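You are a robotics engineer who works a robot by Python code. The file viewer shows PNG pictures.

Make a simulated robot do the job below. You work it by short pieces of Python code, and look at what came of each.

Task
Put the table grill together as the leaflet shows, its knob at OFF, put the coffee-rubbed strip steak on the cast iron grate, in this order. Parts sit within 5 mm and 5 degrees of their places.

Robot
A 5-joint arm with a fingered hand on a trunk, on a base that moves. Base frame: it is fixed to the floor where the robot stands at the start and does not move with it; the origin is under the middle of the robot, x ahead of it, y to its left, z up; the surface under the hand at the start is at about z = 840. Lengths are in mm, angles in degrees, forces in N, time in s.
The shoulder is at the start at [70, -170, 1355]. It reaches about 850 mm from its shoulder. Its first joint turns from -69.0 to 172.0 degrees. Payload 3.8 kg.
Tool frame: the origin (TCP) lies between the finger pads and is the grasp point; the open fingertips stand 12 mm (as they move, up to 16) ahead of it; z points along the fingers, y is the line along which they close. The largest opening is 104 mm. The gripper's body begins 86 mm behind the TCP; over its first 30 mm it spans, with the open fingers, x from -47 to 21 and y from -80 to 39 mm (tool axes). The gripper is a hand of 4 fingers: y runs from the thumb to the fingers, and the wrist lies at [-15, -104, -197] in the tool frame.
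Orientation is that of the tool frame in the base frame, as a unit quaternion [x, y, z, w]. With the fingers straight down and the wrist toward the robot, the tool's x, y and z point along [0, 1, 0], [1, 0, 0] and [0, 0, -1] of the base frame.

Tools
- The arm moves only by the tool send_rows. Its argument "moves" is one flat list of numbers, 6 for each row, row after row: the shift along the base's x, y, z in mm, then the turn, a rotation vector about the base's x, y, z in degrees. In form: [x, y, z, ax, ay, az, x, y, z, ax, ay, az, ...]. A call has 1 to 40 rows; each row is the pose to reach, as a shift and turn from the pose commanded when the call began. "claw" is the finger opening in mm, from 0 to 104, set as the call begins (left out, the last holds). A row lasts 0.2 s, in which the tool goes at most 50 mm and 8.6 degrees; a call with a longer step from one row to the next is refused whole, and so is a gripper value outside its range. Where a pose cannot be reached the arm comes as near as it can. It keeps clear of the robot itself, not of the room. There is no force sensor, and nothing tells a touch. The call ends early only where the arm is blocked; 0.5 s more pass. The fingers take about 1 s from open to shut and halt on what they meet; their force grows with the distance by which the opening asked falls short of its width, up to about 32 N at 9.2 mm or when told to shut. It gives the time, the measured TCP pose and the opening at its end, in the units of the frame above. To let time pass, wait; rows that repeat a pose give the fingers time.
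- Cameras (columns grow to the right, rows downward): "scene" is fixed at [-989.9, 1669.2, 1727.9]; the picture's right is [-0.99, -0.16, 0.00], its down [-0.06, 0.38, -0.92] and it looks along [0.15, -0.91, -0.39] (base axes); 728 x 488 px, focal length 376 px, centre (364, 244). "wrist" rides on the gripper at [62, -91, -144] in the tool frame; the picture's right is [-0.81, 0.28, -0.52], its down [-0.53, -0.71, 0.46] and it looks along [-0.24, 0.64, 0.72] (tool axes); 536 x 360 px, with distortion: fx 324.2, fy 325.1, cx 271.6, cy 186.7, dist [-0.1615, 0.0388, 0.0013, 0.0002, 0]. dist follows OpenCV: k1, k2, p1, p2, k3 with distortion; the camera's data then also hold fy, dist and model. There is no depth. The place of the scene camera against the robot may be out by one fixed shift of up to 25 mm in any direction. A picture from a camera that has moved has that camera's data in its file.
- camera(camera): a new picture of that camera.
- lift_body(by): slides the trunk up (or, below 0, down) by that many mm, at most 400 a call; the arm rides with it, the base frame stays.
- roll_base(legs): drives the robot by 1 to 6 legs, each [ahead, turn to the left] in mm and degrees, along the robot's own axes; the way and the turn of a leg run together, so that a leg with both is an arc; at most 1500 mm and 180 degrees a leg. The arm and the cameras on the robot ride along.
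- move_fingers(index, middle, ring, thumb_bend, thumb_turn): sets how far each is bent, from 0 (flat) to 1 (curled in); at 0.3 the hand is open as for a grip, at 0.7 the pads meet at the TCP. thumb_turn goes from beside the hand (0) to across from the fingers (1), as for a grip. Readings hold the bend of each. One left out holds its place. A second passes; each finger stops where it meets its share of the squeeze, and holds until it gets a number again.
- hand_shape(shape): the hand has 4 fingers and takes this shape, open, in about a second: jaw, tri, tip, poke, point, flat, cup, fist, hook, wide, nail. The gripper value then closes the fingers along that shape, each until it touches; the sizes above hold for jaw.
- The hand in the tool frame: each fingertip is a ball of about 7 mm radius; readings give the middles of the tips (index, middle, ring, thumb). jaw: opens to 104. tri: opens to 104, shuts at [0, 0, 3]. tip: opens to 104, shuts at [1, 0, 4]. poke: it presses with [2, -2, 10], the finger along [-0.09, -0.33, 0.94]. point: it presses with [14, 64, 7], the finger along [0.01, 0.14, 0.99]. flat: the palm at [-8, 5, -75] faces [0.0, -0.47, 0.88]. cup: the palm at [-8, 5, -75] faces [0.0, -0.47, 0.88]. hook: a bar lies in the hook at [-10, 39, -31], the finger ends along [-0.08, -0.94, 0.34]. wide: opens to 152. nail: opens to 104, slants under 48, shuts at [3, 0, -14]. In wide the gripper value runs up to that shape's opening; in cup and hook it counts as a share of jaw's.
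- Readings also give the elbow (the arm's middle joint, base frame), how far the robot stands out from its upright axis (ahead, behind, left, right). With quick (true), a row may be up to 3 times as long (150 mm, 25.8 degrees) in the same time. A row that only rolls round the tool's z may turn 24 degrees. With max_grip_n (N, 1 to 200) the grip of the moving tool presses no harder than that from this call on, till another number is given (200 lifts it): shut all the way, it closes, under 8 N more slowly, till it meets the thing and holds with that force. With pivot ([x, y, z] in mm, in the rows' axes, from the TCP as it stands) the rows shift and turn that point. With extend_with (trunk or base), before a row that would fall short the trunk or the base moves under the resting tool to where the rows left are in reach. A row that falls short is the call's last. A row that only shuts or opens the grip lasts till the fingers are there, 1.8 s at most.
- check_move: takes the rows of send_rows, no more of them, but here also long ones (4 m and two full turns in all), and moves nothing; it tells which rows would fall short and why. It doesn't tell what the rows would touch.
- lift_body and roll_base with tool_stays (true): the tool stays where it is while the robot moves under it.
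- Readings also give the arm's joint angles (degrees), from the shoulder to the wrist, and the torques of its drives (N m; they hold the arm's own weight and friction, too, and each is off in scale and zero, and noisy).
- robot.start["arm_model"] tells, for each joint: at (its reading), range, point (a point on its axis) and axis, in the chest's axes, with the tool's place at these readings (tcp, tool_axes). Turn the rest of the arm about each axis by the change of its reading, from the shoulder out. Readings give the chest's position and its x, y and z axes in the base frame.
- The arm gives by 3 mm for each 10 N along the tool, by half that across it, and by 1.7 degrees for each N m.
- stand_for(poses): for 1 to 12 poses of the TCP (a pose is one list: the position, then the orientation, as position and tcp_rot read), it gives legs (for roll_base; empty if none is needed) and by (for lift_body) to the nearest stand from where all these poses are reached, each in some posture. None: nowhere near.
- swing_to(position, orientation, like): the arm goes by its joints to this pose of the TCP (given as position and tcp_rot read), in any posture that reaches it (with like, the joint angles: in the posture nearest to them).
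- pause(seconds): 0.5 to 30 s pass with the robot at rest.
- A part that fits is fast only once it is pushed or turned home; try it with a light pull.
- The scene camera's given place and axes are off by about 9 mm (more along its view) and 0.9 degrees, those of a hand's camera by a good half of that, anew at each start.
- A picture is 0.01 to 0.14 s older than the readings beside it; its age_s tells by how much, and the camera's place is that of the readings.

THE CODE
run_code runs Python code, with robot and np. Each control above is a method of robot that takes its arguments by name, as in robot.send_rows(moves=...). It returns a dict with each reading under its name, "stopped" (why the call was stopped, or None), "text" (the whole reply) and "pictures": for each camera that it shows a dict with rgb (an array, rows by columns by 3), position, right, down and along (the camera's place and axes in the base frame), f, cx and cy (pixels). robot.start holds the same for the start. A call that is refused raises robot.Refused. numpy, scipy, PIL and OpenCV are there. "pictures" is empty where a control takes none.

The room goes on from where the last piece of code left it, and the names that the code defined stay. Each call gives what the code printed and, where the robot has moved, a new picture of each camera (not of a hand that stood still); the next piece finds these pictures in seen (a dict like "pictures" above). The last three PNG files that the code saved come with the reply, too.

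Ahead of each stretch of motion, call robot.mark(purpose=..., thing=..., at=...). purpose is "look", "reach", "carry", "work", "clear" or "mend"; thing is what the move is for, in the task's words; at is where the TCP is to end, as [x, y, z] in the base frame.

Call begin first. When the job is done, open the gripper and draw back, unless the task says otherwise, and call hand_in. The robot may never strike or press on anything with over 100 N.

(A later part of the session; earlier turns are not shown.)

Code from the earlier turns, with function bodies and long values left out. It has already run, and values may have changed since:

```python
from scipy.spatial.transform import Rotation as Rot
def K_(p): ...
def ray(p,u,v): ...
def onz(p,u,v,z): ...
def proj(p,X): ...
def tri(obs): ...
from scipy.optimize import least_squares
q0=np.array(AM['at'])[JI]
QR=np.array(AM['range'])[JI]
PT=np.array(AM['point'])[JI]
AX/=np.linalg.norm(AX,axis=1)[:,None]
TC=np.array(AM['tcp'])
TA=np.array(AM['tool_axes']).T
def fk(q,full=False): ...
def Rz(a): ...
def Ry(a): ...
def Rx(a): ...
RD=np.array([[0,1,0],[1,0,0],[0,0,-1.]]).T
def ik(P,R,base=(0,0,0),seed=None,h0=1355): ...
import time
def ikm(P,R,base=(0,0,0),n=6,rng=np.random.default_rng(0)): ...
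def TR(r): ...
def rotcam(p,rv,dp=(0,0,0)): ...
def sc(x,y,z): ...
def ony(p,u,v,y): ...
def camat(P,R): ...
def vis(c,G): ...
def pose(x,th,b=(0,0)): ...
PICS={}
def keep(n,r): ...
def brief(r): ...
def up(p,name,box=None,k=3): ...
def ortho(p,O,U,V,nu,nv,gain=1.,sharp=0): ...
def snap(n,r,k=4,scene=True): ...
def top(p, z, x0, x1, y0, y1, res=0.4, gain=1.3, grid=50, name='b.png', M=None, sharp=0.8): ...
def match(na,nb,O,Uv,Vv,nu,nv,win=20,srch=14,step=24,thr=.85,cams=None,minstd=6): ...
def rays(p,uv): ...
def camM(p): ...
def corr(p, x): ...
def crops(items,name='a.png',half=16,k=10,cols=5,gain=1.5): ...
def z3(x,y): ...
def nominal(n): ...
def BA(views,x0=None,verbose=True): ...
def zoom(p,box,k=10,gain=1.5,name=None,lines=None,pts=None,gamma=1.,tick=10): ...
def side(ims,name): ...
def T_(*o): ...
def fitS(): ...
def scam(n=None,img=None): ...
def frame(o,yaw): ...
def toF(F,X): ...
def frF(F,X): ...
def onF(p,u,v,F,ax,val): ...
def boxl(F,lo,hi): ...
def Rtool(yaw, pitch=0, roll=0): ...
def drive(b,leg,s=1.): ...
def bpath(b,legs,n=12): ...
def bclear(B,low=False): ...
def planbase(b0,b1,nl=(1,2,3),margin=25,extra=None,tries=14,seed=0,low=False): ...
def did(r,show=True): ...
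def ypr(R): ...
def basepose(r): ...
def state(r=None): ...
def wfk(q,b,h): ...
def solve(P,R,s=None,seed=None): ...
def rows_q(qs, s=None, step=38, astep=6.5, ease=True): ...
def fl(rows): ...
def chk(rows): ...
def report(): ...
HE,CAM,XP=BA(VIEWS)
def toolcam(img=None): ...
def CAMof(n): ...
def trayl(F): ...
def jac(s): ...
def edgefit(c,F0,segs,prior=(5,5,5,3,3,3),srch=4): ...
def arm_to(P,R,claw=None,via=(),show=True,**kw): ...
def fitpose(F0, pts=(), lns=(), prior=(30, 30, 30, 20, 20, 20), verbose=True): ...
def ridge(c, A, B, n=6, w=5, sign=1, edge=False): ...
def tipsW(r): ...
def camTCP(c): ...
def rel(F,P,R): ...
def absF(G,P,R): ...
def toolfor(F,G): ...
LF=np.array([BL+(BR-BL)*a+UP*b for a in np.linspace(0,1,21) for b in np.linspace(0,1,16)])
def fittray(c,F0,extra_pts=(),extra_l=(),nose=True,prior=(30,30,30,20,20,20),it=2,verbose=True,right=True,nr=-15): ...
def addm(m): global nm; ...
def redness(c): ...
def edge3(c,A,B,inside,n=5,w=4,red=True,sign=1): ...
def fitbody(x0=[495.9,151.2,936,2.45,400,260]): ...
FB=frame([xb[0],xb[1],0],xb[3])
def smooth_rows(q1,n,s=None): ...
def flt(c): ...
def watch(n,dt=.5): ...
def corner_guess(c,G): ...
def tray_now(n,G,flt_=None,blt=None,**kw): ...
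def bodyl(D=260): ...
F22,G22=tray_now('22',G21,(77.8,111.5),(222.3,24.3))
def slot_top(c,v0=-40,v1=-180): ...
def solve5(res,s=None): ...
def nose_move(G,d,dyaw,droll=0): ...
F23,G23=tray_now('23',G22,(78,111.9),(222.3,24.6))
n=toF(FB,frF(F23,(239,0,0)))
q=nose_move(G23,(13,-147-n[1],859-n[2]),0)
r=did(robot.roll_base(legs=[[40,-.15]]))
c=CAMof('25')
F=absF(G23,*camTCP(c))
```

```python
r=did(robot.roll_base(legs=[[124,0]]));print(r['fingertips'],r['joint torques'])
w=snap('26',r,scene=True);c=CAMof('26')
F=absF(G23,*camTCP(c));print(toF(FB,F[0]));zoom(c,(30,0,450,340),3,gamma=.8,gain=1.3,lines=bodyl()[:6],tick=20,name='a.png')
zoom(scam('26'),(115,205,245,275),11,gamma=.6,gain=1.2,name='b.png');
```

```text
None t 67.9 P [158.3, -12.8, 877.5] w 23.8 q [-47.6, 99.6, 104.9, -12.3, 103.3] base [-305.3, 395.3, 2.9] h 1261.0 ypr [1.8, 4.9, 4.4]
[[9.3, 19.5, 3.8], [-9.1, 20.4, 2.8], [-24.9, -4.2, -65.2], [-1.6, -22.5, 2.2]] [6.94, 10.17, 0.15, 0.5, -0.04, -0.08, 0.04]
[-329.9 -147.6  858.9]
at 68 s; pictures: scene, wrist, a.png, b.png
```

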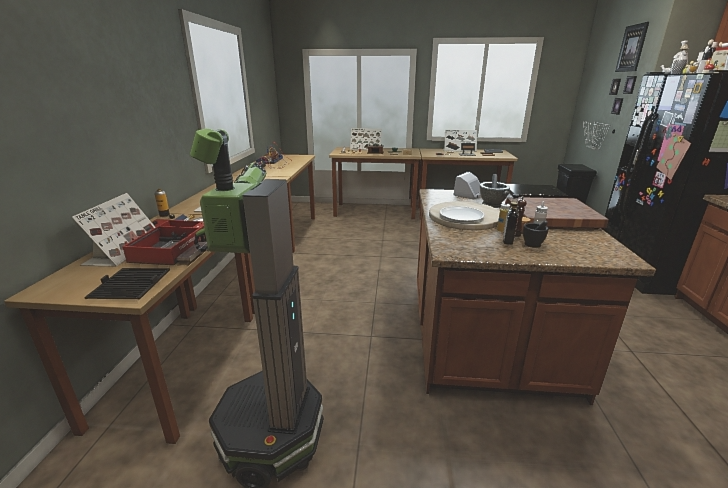

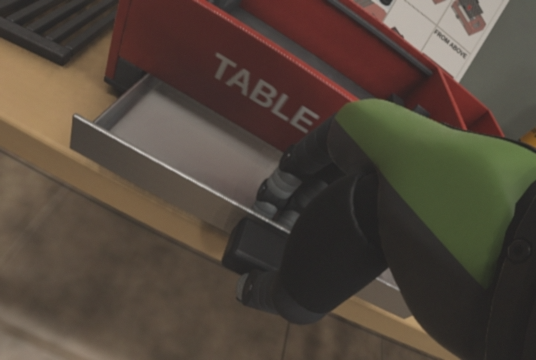

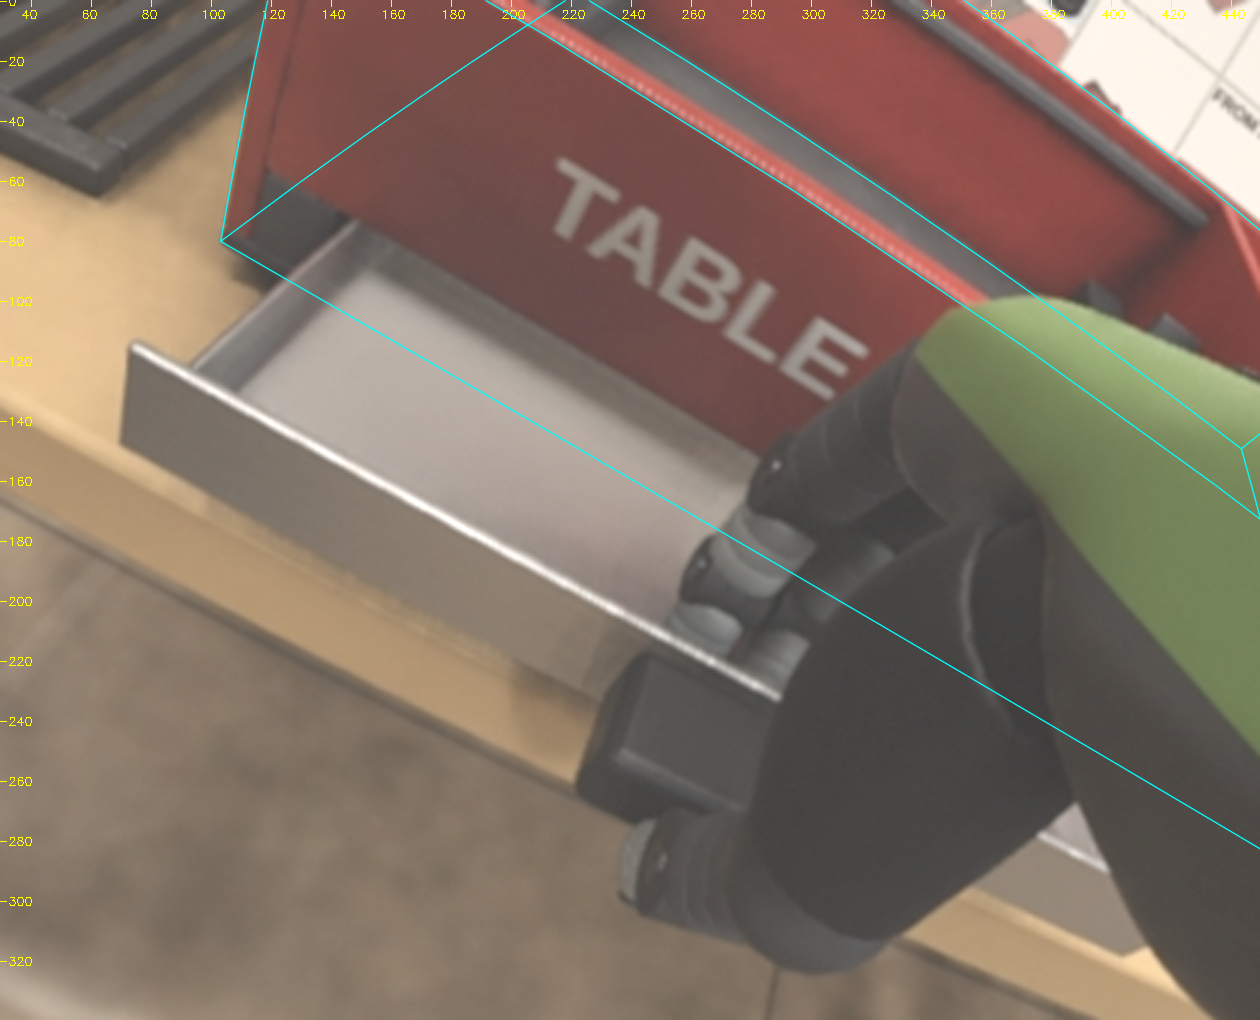

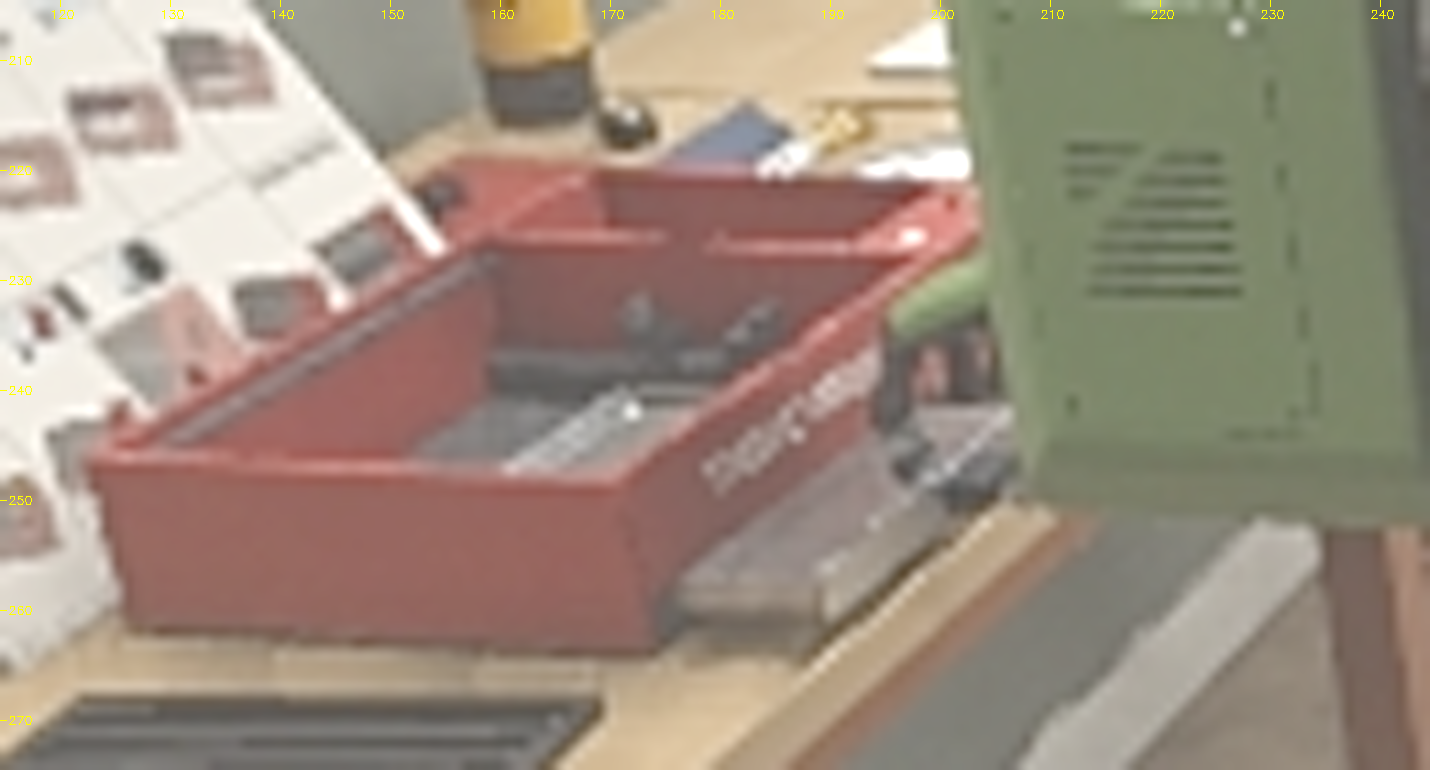

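```python
def eul(R): 
    a=Rot.from_matrix(R@RD.T).as_euler('ZYX',degrees=True);return np.array([a[0],-a[1],a[2]])
def track(pts,tp,want,wt=(1,.3,1),s=None,q=None):
    # joint path that takes tool point tp through pts, with the orientation as near to want (yaw,pitch,roll) as five joints allow
    s=s or state();q=s['q'] if q is None else q;out=[]
    for X in pts:
        def f(q):
            p,m=wfk(q,s['b'],s['h']);P=p+s['dP'];R=s['dR']@m;d=(eul(R)-want+180)%360-180
            return np.r_[(P+R@tp-X)*10,d*wt]
        q=least_squares(f,q,bounds=(QR[:,0]+1,QR[:,1]-1)).x;out.append(q)
    return np.array(out)
def wpose(q,s):
    p,m=wfk(q,s['b'],s['h']);return p+s['dP'],s['dR']@m
def torows(Q,s):
    rows=[]
    for q in Q:
        p,m=wfk(q,s['b'],s['h']);rows.append(np.r_[p-s['p'],np.degrees(Rot.from_matrix(m@s['m'].T).as_rotvec())])
    return np.array(rows)
s=state();tp=np.array([0,58.5,4.]);print(toF(FB,s['P']),toF(FB,s['P']+s['R']@tp))
pts=frF(FB,[(-290,-148,905),(-330,-148,905),(-365,-148,902),(-381,-148,888),(-381,-148,870),(-360,-148,869),(-330,-148,869),(-296,-148,869)])
Q=track(pts,tp,np.array([2.4,5,2.]))
for q in Q:
    P,R=wpose(q,s);print(q,toF(FB,P),eul(R),'thumb',toF(FB,P+R@[0,-60,2]))
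```

```text
[-342.5 -148.6  877.5] [-283.9 -148.8  878.5]
[-40.7  89.  118.4 -39.2  91.2] [-347.4 -140.   896. ] [-5.1 12.7 -5.5] thumb [-405.  -132.6  880.8]
[-43.2  88.3 127.8 -57.7  91.2] [-386.3 -133.5  897.5] [-11.2  11.2 -11.6] thumb [-443.2 -120.2  884. ]
[-46.4  88.5 133.2 -68.2  92.3] [-420.4 -129.8  896.4] [-14.7   9.2 -15.4] thumb [-476.9 -113.   884.9]
[-48.8  88.4 133.3 -68.4  92.4] [-436.6 -129.6  884.7] [-14.8   7.  -16.1] thumb [-493.4 -112.6  875.5]
[-49.9  88.  130.2 -62.4  91.5] [-437.3 -131.6  868.6] [-12.8   5.1 -14.5] thumb [-494.9 -116.5  861.3]
[-48.1  87.9 126.6 -55.2  91. ] [-416.9 -134.2  866.6] [-10.4   6.1 -11.8] thumb [-475.  -121.4  858.3]
[-45.9  88.2 120.2 -42.7  90.7] [-387.7 -138.6  865.2] [-6.3  7.6 -7.2] thumb [-446.3 -129.9  855.3]
[-47.6  96.7 106.9 -15.9  98.5] [-354.6 -148.1  867.6] [2.4 5.3 2. ] thumb [-414.2 -148.   860.1]
at 68 s; pictures: none, as the robot has not moved
```

```python
pts=frF(FB,[(-284.5,-148.8,880),(-286,-148.8,886),(-290,-148,898),(-305,-148,904),(-330,-148,904),(-358,-148,903),(-377,-148,896),(-383,-148,883),(-382,-147,871),(-374,-147,869),(-362,-147,869),(-349,-147,869),(-336,-147,869),(-324,-147,869),(-314,-147,869),(-307,-147,869)])
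Q=track(pts,tp,np.array([2.4,5,2.]));rows=torows(Q,s)
print(np.abs(np.diff(np.vstack([np.zeros(6),rows]),axis=0)).max(0));chk(rows)
robot.mark(purpose='work',thing='drip tray',at=[float(a) for a in wpose(Q[-1],s)[0]])
r=did(robot.send_rows(moves=fl(rows),claw=104));print(r['fingertips'],toF(FB,tipsW(r)))
w=snap('27',r,scene=True);c=CAMof('27')
FH=(frF(FB,(-261.5,-147,856)),FB[1])
zoom(c,(100,0,460,300),4,gamma=.7,gain=1.3,lines=bodyl()[:6]+trayl(FH)[:6],tick=20,name='a.png');
```

```text
[27.4  5.3 11.3  4.5  4.6  5. ]
every row is in reach
None t 72.2 P [137.8, -10.6, 864.9] w 96.6 q [-44.6, 89.1, 112.7, -27.4, 90.9] base [-305.3, 395.3, 2.9] h 1260.8 ypr [-1.3, 8.5, -2.2]
[[9.3, 59.3, 3.4], [-9.9, 59.0, 3.8], [-24.9, -6.2, -55.6], [-0.4, -59.5, 0.8]] [[-303.2 -140.2  869.9]
 [-304.8 -159.3  870.2]
 [-378.8 -167.3  919.9]
 [-421.6 -142.1  855.4]]
at 73 s; pictures: scene, wrist, a.png
```

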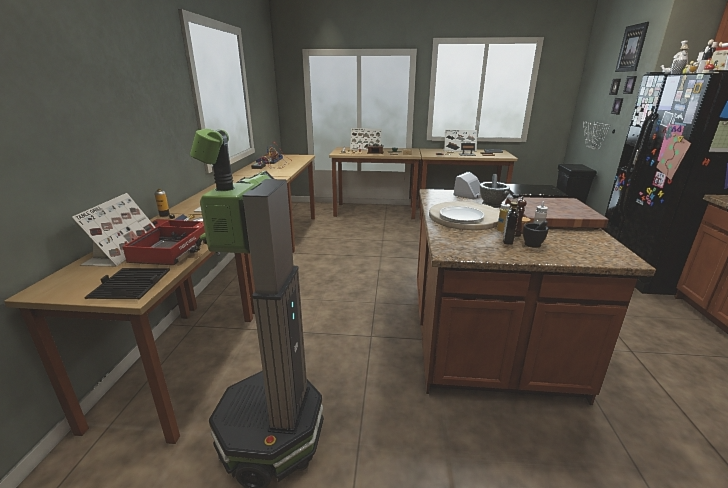

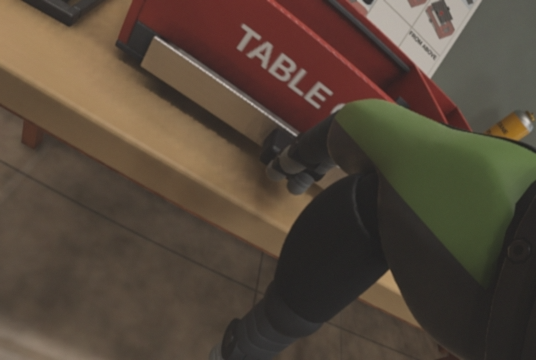

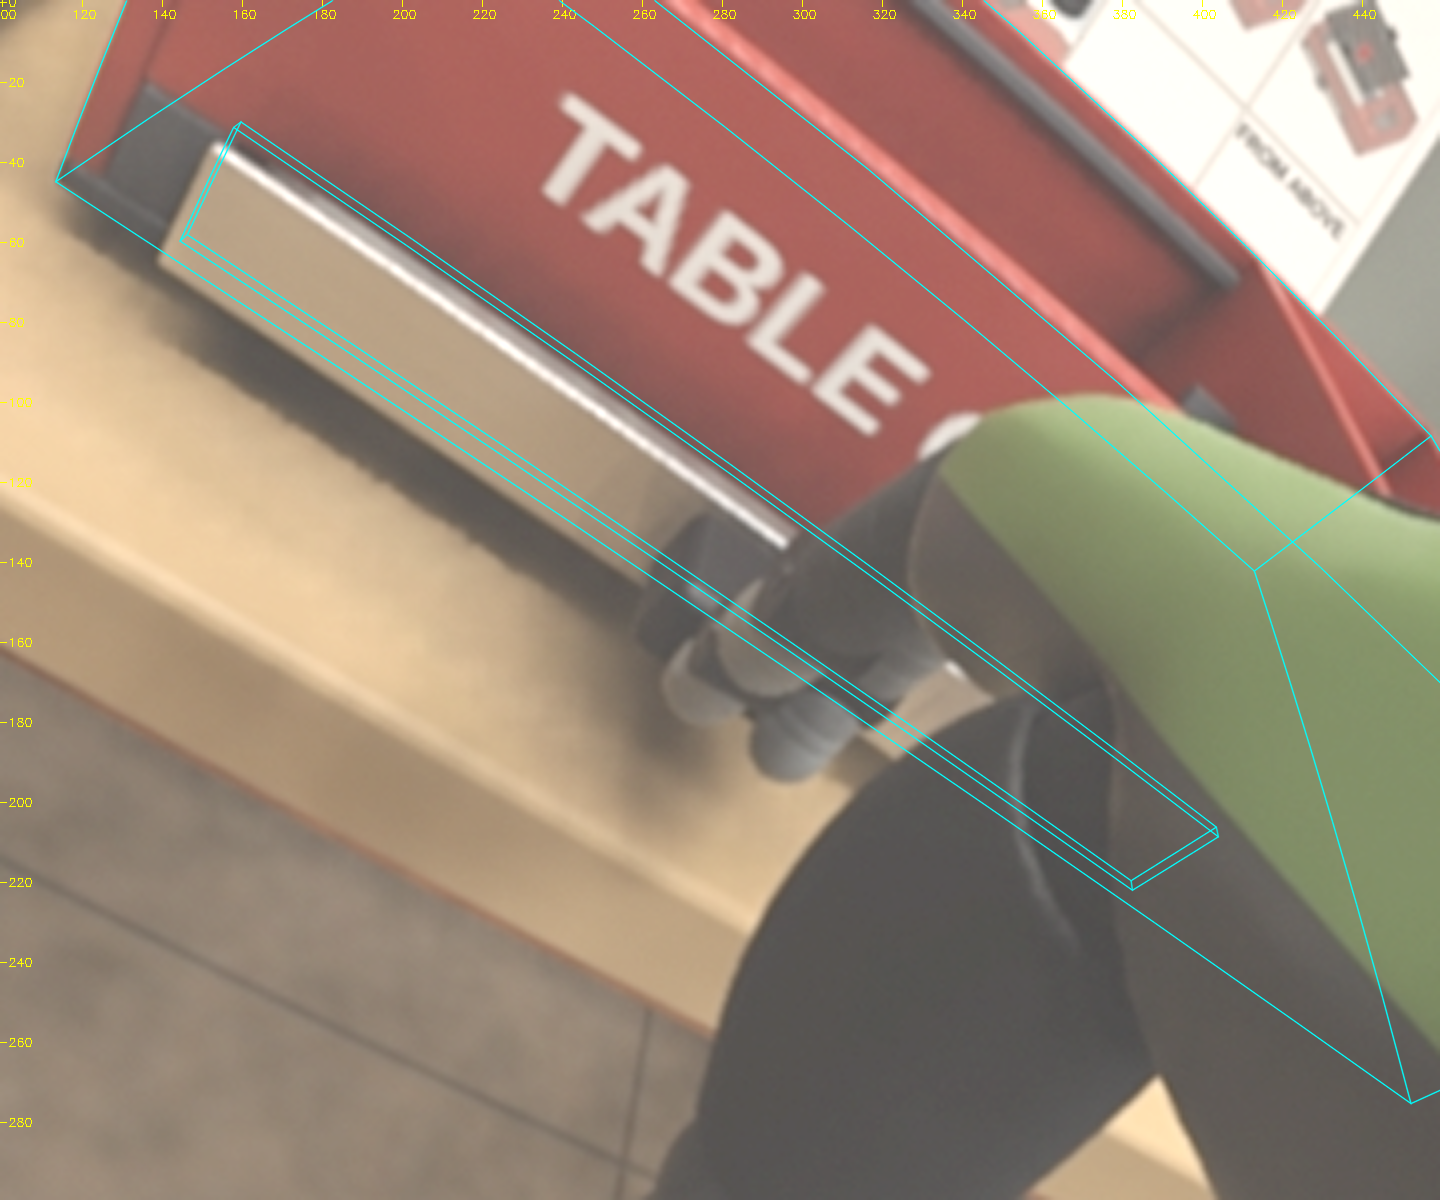

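```python
def plate_gap(c,a,b,corner,bot):
    l=ridge(c,a,b,4,5);print('top',np.array([onF(c,u,v,FB,2,880.5) for u,v in l]).round(1).tolist(),'corner',onF(c,*corner,FB,2,880.5),'bottom corner',onF(c,*bot,FB,2,855.5))
plate_gap(c,(165,43),(285,127),(153,35.5),(139,64.5))
print('body',onF(c,113.5,44.5,FB,0,-260),onF(c,136,20,FB,0,-260),onF(c,113.5,44.5,FB,2,851))
```

```text
top [[-271.2, -34.8, 880.5], [-271.2, -66.4, 880.5], [-271.3, -99.3, 880.5], [-271.4, -134.4, 880.5]] corner [-270.5  -25.7  880.5] bottom corner [-271.   -25.4  855.5]
body [-260.    -0.   850.3] [-260.    -8.3  877.2] [-261.    -0.4  851. ]
at 73 s; pictures: none, as the robot has not moved
```

```python
s=state();p0=toF(FB,s['P']+s['R']@tp);print(p0)
Q=track(frF(FB,[p0+[d,0,0] for d in (3,6,9,11,12.3)]),tp,eul(s['R']));rows=torows(Q,s)
r=did(robot.send_rows(moves=fl(rows)));print(r['fingertips'],toF(FB,tipsW(r))[:2],r['joint torques'])
w=snap('28',r,scene=True);c=CAMof('28')
zoom(c,(100,0,460,300),4,gamma=.7,gain=1.3,lines=bodyl()[:6]+trayl(FH)[:6],tick=20,name='a.png');
```

```text
[-304.6 -149.4  869.6]
None t 76.6 P [145.4, -8.7, 870.7] w 96.4 q [-51.2, 103.8, 110.6, -25.0, 106.2] base [-305.4, 395.3, 2.9] h 1259.8 ypr [-1.3, 3.0, -1.7]
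[[9.3, 59.3, 3.4], [-9.3, 57.8, 4.6], [-24.9, -6.2, -55.6], [-0.4, -59.5, 0.8]] [[-295.4 -138.6  870.2]
 [-298.  -157.1  869.4]] [7.44, 8.87, 0.07, 0.27, -0.01, -0.38, 0.02]
at 78 s; pictures: scene, wrist, a.png
```

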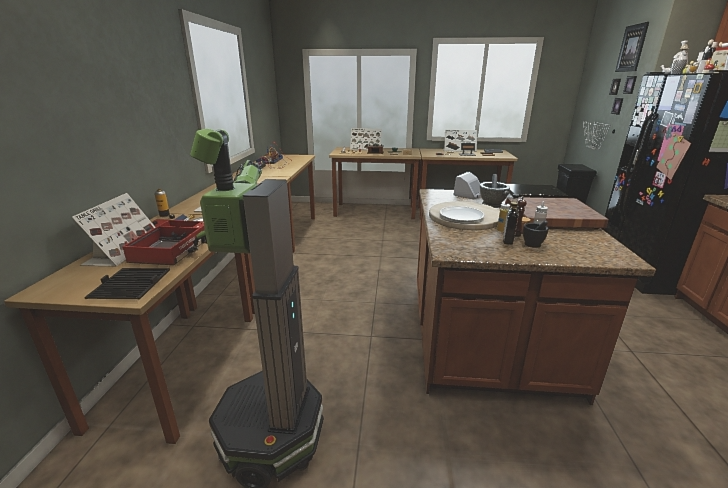

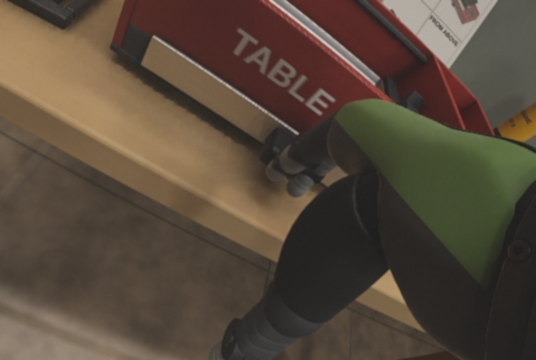

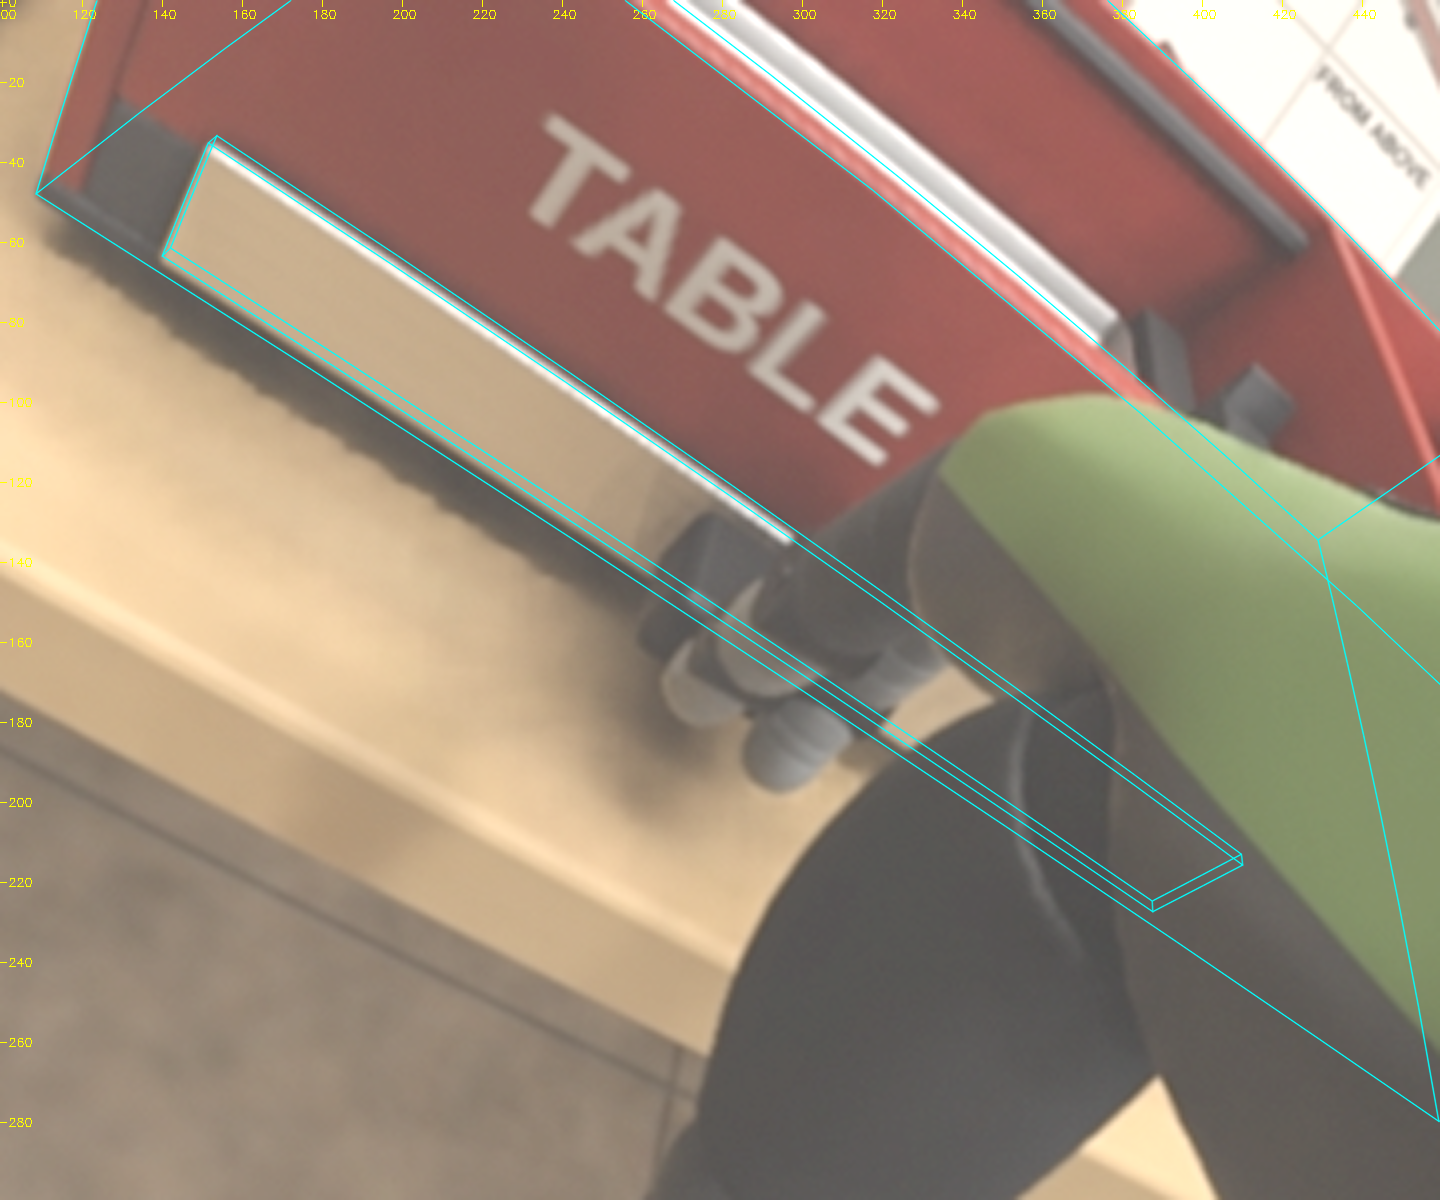

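```python
a=top(CAM['0'],850,280,800,-620,-180,.55,name=None);b=top(CAM['1'],850,280,800,-620,-180,.55,name=None)
side([a,b],'a.png')
s20=scam('20');s20['rgb']=np.mean([PICS[n]['s']['rgb'] for n in('20','21','22','25')],0)
zoom(s20,(145,180,255,240),14,gamma=.8,gain=1.2,name='b.png')
for n,(u,v,z) in dict(can=(163.5,215,840),knob=(171.5,217,845),sh_end=(182.5,214,850),gold=(191,216,850),plateL=(193,221,855),plateR=(229,219,855),steak=(212,221,860)).items(): print(n,onz(s20,u,v,z))
side([zoom(CAM['0'],(235,95,325,245),6,gamma=.7,gain=1.3),zoom(CAM['1'],(275,270,425,360),7,gamma=.7,gain=1.3)],'c.png')
```

```text
can [ 787.9 -563.8  840. ]
knob [ 697.7 -522.6  845. ]
sh_end [ 651.  -579.1  850. ]
gold [ 569.  -550.6  850. ]
plateL [ 490.8 -449.5  855. ]
plateR [ 276.  -524.6  855. ]
steak [ 359.9 -457.7  860. ]
at 78 s; pictures: a.png, b.png, c.png
```

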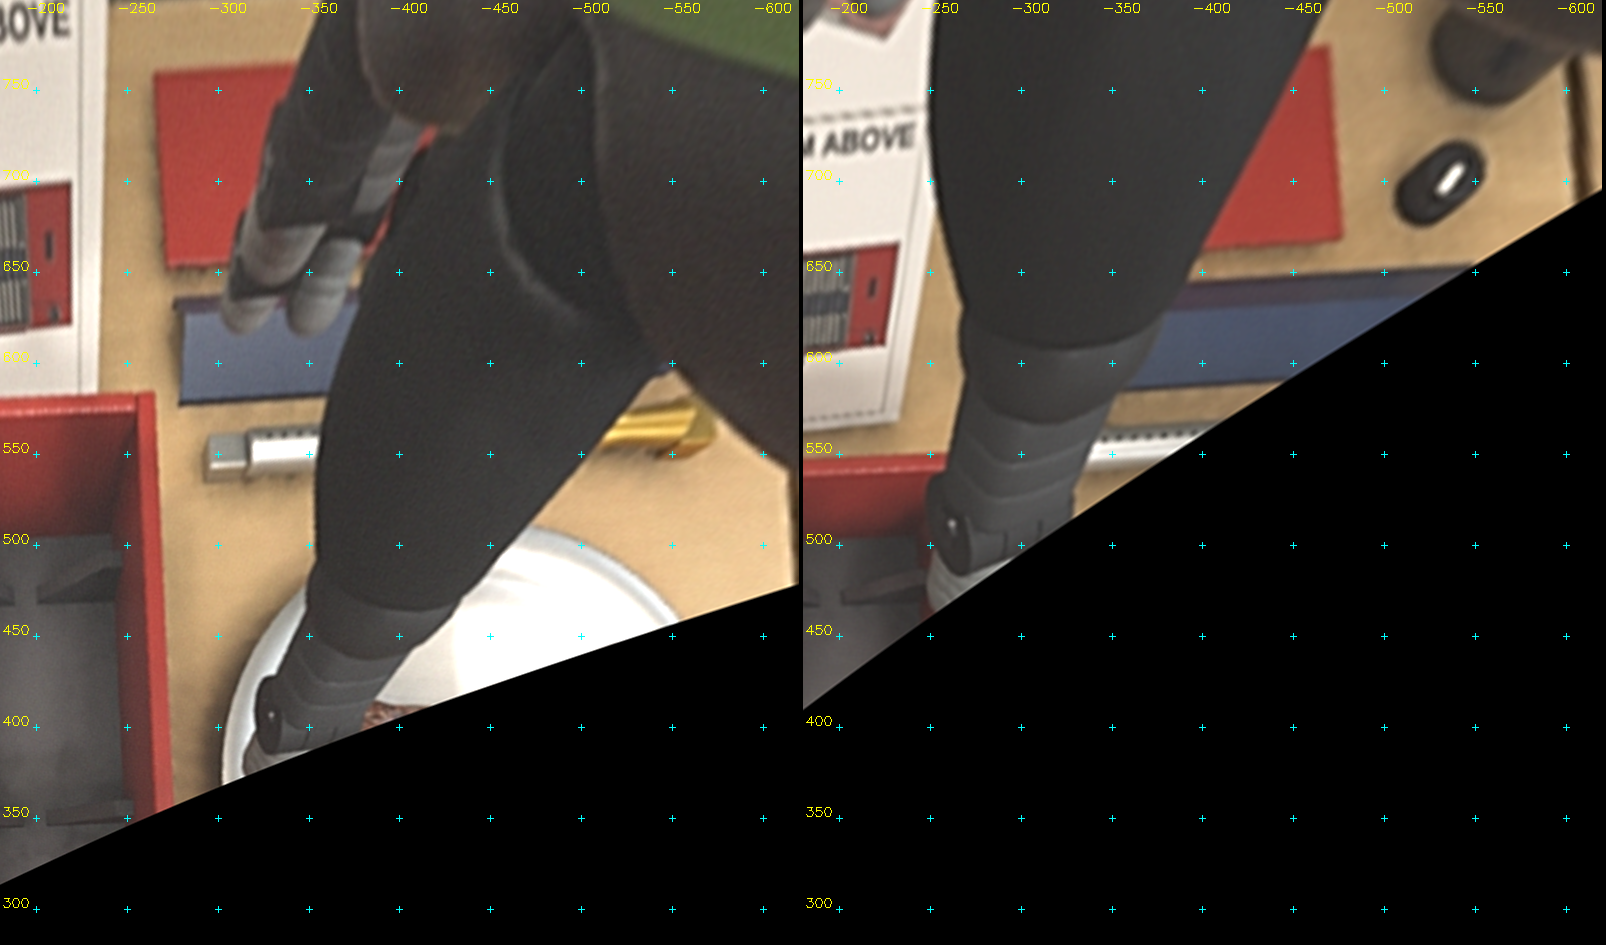

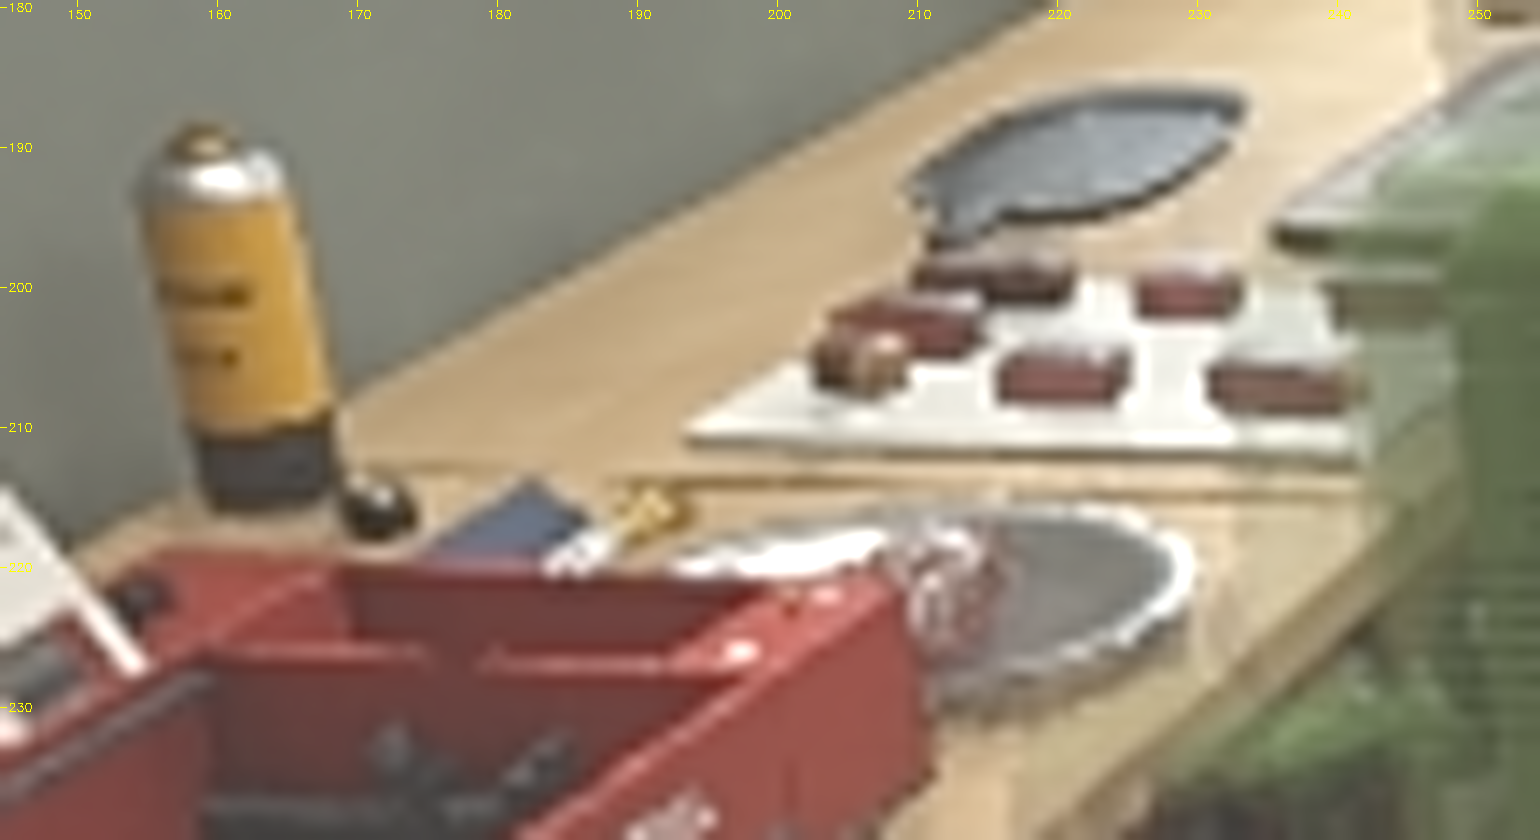

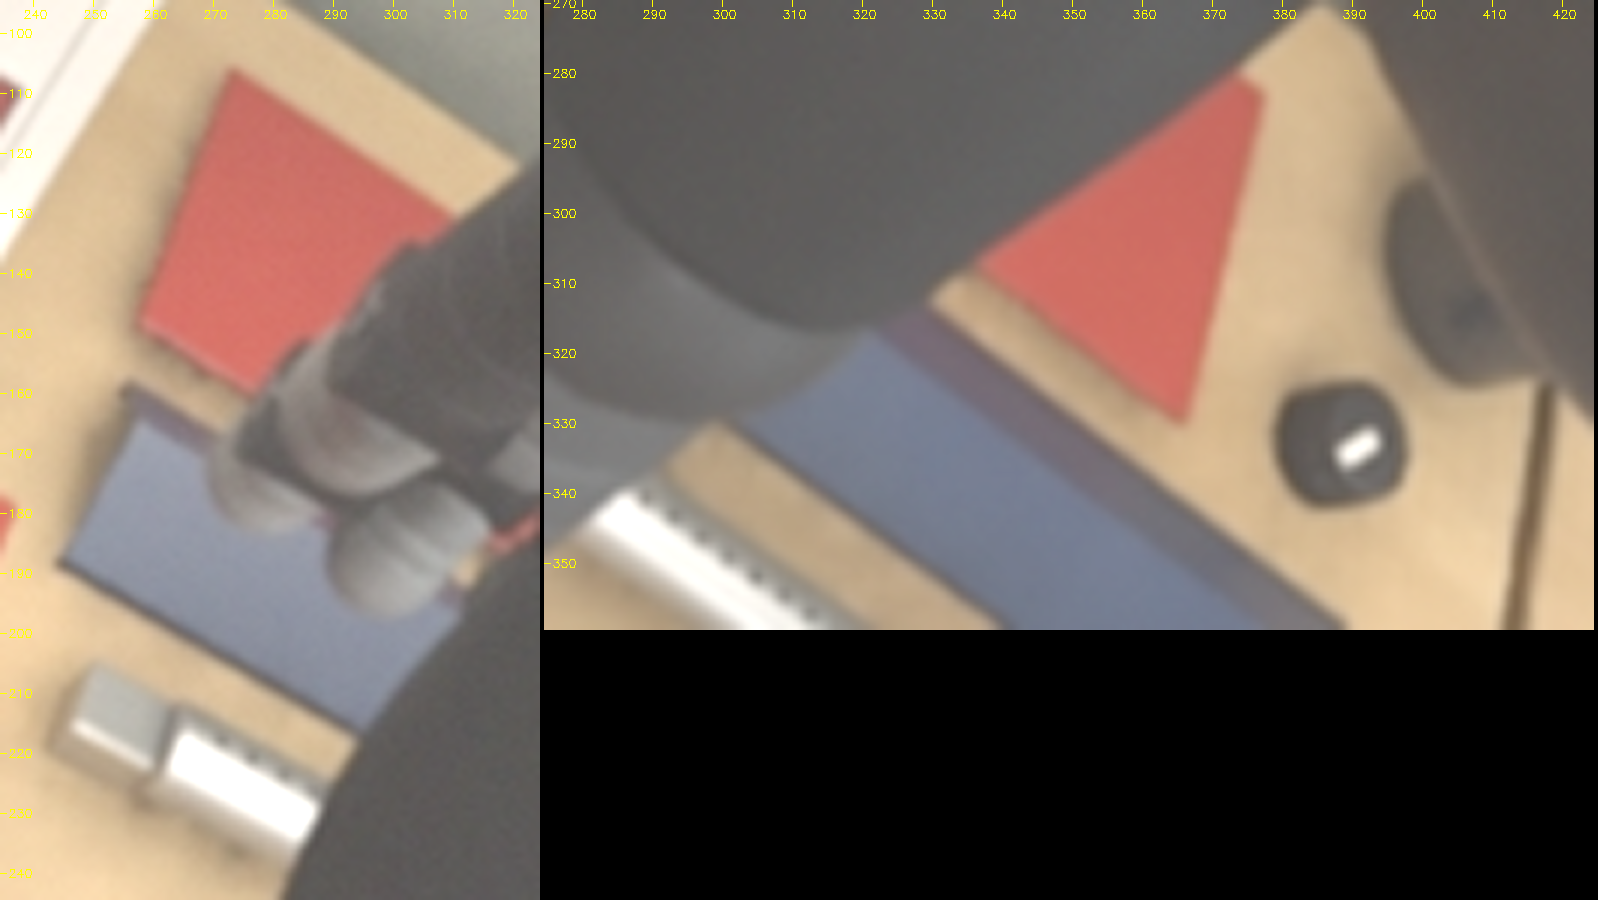

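```python
def rotv(ax,a):
    K=np.array([[0,-ax[2],ax[1]],[ax[2],0,-ax[0]],[-ax[1],ax[0],0]])
    return np.eye(3)+np.sin(a)[:,None,None]*K+(1-np.cos(a))[:,None,None]*(K@K)
def fkb(Q):
    N=len(Q);R=np.tile(np.eye(3),(N,1,1));t=np.zeros((N,3));pts=[];axs=[]
    for i in range(5):
        pts.append(R@PT[i]+t);axs.append(R@AX[i]);Ri=rotv(AX[i],np.radians(Q[:,i]-q0[i]))
        t=t+np.einsum('nij,nj->ni',R,PT[i]-Ri@PT[i]);R=R@Ri
    return R@TC+t,R@TA,np.stack(pts,1),np.stack(axs,1)
def ikb(P,R,seed,it=28):
    # P,R in the robot's own frame; returns joints, trunk height, error, least singular value
    N=len(P);Q=np.array(np.broadcast_to(seed,(N,5)),float)
    for k in range(it+1):
        p,m,pts,axs=fkb(Q);E=R@m.transpose(0,2,1)
        w=Rot.from_matrix(E).as_rotvec();e=np.c_[(P-p)[:,:2]/300,w]
        J=np.concatenate([np.cross(axs,p[:,None]-pts)[...,:2]/300,axs],2).transpose(0,2,1)
        if k==it: break
        JT=J.transpose(0,2,1);d=np.linalg.solve(JT@J+np.eye(5)*(1e-5+.05*(e**2).sum(1))[:,None,None],(JT@e[...,None]))[...,0]
        d*=np.minimum(1,.5/np.abs(d).max(1))[:,None];Q=np.clip(Q+np.degrees(d),QR[:,0],QR[:,1])
    return Q,P[:,2]-p[:,2],np.linalg.norm(e,axis=1)*300,np.linalg.svd(J,compute_uv=False)[:,-1]
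def reach(P,R,B,seeds=([-48,115,105,-15,115],)):
    # P (3), R (3,3) or per-row, B rows of (x,y,heading) -> joints, h, margin (-1: none), conditioning
    B=np.atleast_2d(B);N=len(B);Rb=Rot.from_euler('z',B[:,2:3],degrees=True).as_matrix()
    Pl=np.einsum('nji,nj->ni',Rb,np.broadcast_to(P,(N,3))-np.c_[B[:,:2],np.zeros(N)]);Rl=Rb.transpose(0,2,1)@np.broadcast_to(R,(N,3,3))
    best=None
    for sd_ in seeds:
        Q,h,e,sv=ikb(Pl,Rl,sd_);mg=np.minimum(Q-QR[:,0],QR[:,1]-Q).min(1);mg[e>.5]=-1
        if best is None: best=[Q,h,mg,sv]
        else:
            k=mg>best[2]+.5
            for a,b in zip(best,(Q,h,mg,sv)): a[k]=b[k]
    return best
def grid(*a): return np.stack(np.meshgrid(*a,indexing='ij'),-1).reshape(-1,len(a))
def pair_search(poses,xs,ys,ths,hmin=1000,hmax=1380,svmin=.06,mgmin=6,seeds=([-48,115,105,-15,115],)):
    B=grid(xs,ys,ths);ok=bclear(B)>25;sc=[];det=[]
    for P,R in poses:
        Q=np.zeros((len(B),5));h=np.zeros(len(B));mg=-np.ones(len(B));sv=np.zeros(len(B))
        Q[ok],h[ok],mg[ok],sv[ok]=reach(P,R,B[ok],seeds)
        s=np.minimum(mg/mgmin,sv/svmin);s[(h<hmin)|(h>hmax)|(mg<0)]=-1
        s=s.reshape(-1,len(ths));j=s.argmax(1);idx=np.arange(len(s))*len(ths)+j
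        sc.append(s.max(1));det.append(np.c_[B[idx],Q[idx],h[idx],sv[idx]*100])
    return np.min(sc,0),det
t=time.time()
for pit,rol in((0,0),(5,5),(8,12),(10,20)):
    poses=[(np.array([557,-428,853.]),Rtool(3.5,pit,rol)),(frF(FB,(-130,-147,900)),Rtool(2.4,pit,rol))]
    sc,det=pair_search(poses,np.arange(-250,41,30),np.arange(-180,241,30),np.arange(-30,71,5))
    for i in np.argsort(-sc)[:2]: print(pit,rol,round(sc[i],2),det[0][i],det[1][i])
print(time.time()-t)
```

```text
0 0 1.7 [-100.   -60.    55.   -48.7   62.4   41.1   16.8  103.5 1370.6   23. ] [-100.   -60.    70.   -53.3   62.2  129.2  -78.1  118.6 1363.2   10.2]
0 0 0.96 [ -70.   150.    15.   -56.5  112.7   34.1   48.4  122.1 1060.6   11.9] [ -70.   150.    30.   -56.9   92.1  138.2  -64.4  114.8 1295.6    8.3]
5 5 2.53 [-160.  -120.    55.   -43.7   66.4   43.    15.4  107.4 1341.1   23.3] [-160.  -120.    70.   -40.3   58.8  120.5  -74.3  111.4 1359.4   15.2]
5 5 2.48 [-130.  -120.    50.   -43.3   66.6   53.3    8.3  103.6 1356.    21.8] [-130.  -120.    70.   -43.    61.3  129.1  -81.5  114.8 1332.6   14.9]
8 12 1.71 [-220.   -30.    40.   -47.7   95.5   27.2   46.1  128.7 1085.6   13. ] [-220.   -30.    50.   -55.   102.9  122.5  -57.3  145.9 1279.2   10.3]
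8 12 1.67 [-220.  -150.    60.   -39.8   68.8   26.7   31.2  114.9 1278.4   28.7] [-220.  -150.    70.   -37.7   64.   111.6  -62.4  117.5 1350.7   10. ]
10 20 2.45 [-220.   -60.    40.   -41.1   93.    30.7   47.2  129.1 1086.4   15.9] [-220.   -60.    45.   -48.6  112.2  127.4  -55.6  153.4 1216.    14.7]
10 20 2.08 [-220.   -90.    45.   -39.8   84.6   32.8   41.2  123.8 1156.3   22.9] [-220.   -90.    50.   -50.4  109.9  126.6  -58.4  155.  1228.8   12.5]
9.78000521659851
at 78 s; pictures: none, as the robot has not moved
```

```python
SEEDS=([-48,115,105,-15,115],[-45,62,90,-30,110])
def same_search(poses,B,hmin=1000,hmax=1390,svmin=.06,mgmin=6,seeds=SEEDS,clear=25):
    B=B[bclear(B)>clear];sc=[];det=[]
    for P,R in poses:
        Q,h,mg,sv=reach(P,R,B,seeds);s=np.minimum(mg/mgmin,sv/svmin);s[(h<hmin)|(h>hmax)|(mg<0)]=-1;sc.append(s);det.append(np.c_[Q,h,sv*100])
    return B,np.min(sc,0),det
B0=grid(np.arange(-250,1,25),np.arange(-250,101,25),np.arange(30,91,5))
for pit,rol in((0,0),(3,0),(0,5),(3,3),(5,5),(0,-5)):
    poses=[(np.array([557,-428,853.]),Rtool(3.5,pit,rol)),(frF(FB,(-130,-147,900)),Rtool(2.4,pit,rol)),(np.array([615,-415,850.]),Rtool(3.5,pit,rol))]
    B,sc,det=same_search(poses,B0)
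    for i in np.argsort(-sc)[:2]: print(pit,rol,round(sc[i],2),B[i],det[0][i],det[1][i],det[2][i])
```

```text
0 0 2.11 [-100  -50   65] [ -43.1   53.8   14.6   34.4  101.7 1367.8   20.5] [ -46.8   57.1  130.   -79.5  107.1 1357.7   13.5] [ -51.5   62.7   19.4   34.1  113.1 1297.9   25.7]
0 0 2.1 [-100  -50   60] [ -45.7   57.5   27.5   25.9  101.9 1373.2   21.8] [ -37.8   49.5  130.9  -82.8   92.6 1349.    19.8] [ -53.4   67.3   30.    27.   113.9 1301.9   28.8]
3 0 2.4 [-125  -50   60] [ -42.4   58.7   22.8   28.3  101.1 1355.2   21.9] [ -37.9   54.1  129.6  -81.6   96.1 1339.5   18.5] [ -50.9   68.8   25.6   29.3  113.8 1277.6   28. ]
3 0 2.33 [-125  -75   60] [ -41.6   57.8   28.3   22.4  100.  1376.2   19.6] [ -30.9   48.5  130.   -86.5   88.3 1330.3   24.4] [ -50.7   68.6   32.1   22.7  113.5 1299.3   26.5]
0 5 2.38 [-125 -100   65] [ -44.1   56.5   22.3   31.2  107.3 1367.7   22.6] [ -34.9   47.6  121.4  -74.2   96.8 1379.6   18.1] [ -51.7   66.1   24.2   33.   119.  1291.3   27.7]
0 5 2.38 [-125 -125   65] [ -43.7   56.    28.1   25.2  106.7 1386.7   20.7] [ -29.1   43.4  121.2  -78.1   90.9 1373.3   21. ] [ -51.7   66.1   30.7   26.5  119.1 1311.6   28. ]
3 3 2.59 [-150 -125   65] [ -41.    57.1   25.4   24.1  104.8 1374.3   19.4] [ -27.4   46.4  120.4  -80.    90.6 1359.4   23.1] [ -50.5   67.8   28.7   25.2  118.4 1292.7   26.8]
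3 3 2.57 [-150 -100   65] [ -41.7   57.8   19.8   30.1  105.7 1353.8   21.6] [ -33.5   50.5  120.4  -76.    96.7 1367.5   19.8] [ -50.6   67.9   22.1   31.9  118.6 1270.5   26.7]
5 5 2.94 [-150 -100   60] [ -39.2   59.7   26.3   26.7  103.2 1357.1   22.1] [ -28.    49.1  126.4  -80.6   90.1 1327.7   23.4] [ -47.6   70.5   28.9   27.7  116.4 1274.8   28.4]
5 5 2.84 [-150 -125   60] [ -38.6   59.    31.6   21.1  102.3 1373.9   19.8] [ -21.5   44.5  127.   -85.7   83.5 1313.3   23.9] [ -47.6   70.5   35.    21.6  116.4 1291.9   26.7]
0 -5 2.03 [-100  -50   65] [ -43.5   53.2   20.1   25.3   98.5 1386.6   17.2] [ -41.1   51.   129.   -85.7   96.5 1361.6   20.5] [ -53.8   62.9   26.5   24.4  111.5 1315.1   23.7]
0 -5 1.99 [-100  -25   65] [ -44.7   54.1   14.5   31.6   99.8 1359.9   19.4] [ -48.4   57.   129.2  -81.7  104.8 1364.4   14.8] [ -54.1   63.2   19.4   31.6  111.9 1288.2   24.7]
at 78 s; pictures: none, as the robot has not moved
```

```python
robot.mark(purpose='clear',thing='drip tray',at=[130,-8,1090])
s=state();p0=toF(FB,s['P']+s['R']@tp)
Q=track(frF(FB,[p0+d for d in np.array([(-5,0,1),(-11,0,6),(-15,0,15)])]),tp,eul(s['R']));r=did(robot.send_rows(moves=fl(torows(Q,s))))
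r=did(robot.lift_body(by=210))
s=state();b1=np.array([-120,-60,60.]);c_,L=planbase(s['b'],b1,nl=(2,3),margin=35,tries=10);print(c_,L)
X=np.array([wfk(s['q'],b,s['h'])[0] for b in bpath(s['b'],L)]);print(X[::3],np.linalg.norm(X[:,None]-LF,axis=2).min())
```

```text
None t 79.0 P [133.8, -4.8, 877.8] w 96.7 q [-44.3, 90.1, 118.9, -40.1, 92.5] base [-305.3, 395.3, 3.0] h 1260.2 ypr [-5.5, 9.4, -6.2]
None t 82.0 P [133.3, -5.6, 1088.7] w 96.7 q [-44.2, 89.9, 118.9, -40.0, 92.3] base [-305.3, 395.3, 2.9] h 1470.9 ypr [-5.5, 9.5, -6.1]
5.524346670917403 [[ 186.9   76.9]
 [-355.4   38.4]
 [-236.1  -58.4]]
[[ 189.9   47.  1089.2]
 [ 322.5  238.8 1089.2]
 [ 384.6  463.5 1089.2]
 [ 369.2  696.1 1089.2]
 [ 292.8  840.1 1089.2]
 [ 223.3  824.8 1089.2]
 [ 157.3  798.  1089.2]
 [  96.7  760.6 1089.2]
 [ 116.   695.6 1089.2]
 [ 263.2  564.8 1089.2]
 [ 372.7  401.2 1089.2]
 [ 437.4  215.3 1089.2]] 201.34160872906367
at 82 s; pictures: scene, wrist
```

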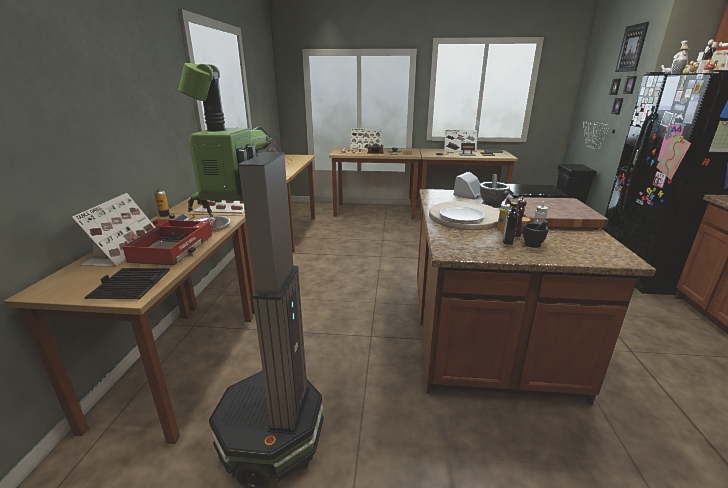

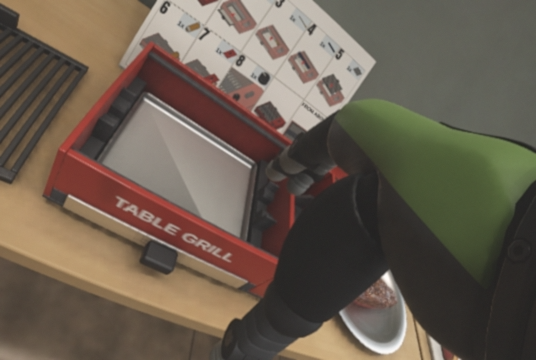

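```python
w=snap('29',r);c=CAMof('29')
side([zoom(c,(70,70,160,170),8,gamma=.55,gain=1.3),zoom(c,(220,140,310,260),8,gamma=.55,gain=1.3)],'a.png')
robot.mark(purpose='reach',thing='burner',at=[557,-428,853])
r=did(robot.roll_base(legs=[[float(a),float(b)] for a,b in L]))
r=did(robot.pause(seconds=.5));w=snap('30',r);c=CAMof('30');up(w,'b.png')
```

```text
None t 93.3 P [455.2, 82.9, 1088.4] w 96.7 q [-44.2, 90.0, 118.8, -39.9, 92.3] base [-120.0, -61.9, 60.2] h 1470.0 ypr [51.5, 9.4, -6.0]
None t 93.9 P [455.4, 83.8, 1087.9] w 96.7 q [-44.3, 90.0, 118.8, -39.9, 92.3] base [-120.0, -61.9, 60.2] h 1471.1 ypr [51.5, 9.4, -6.0]
at 95 s; pictures: scene, wrist, a.png, b.png
```

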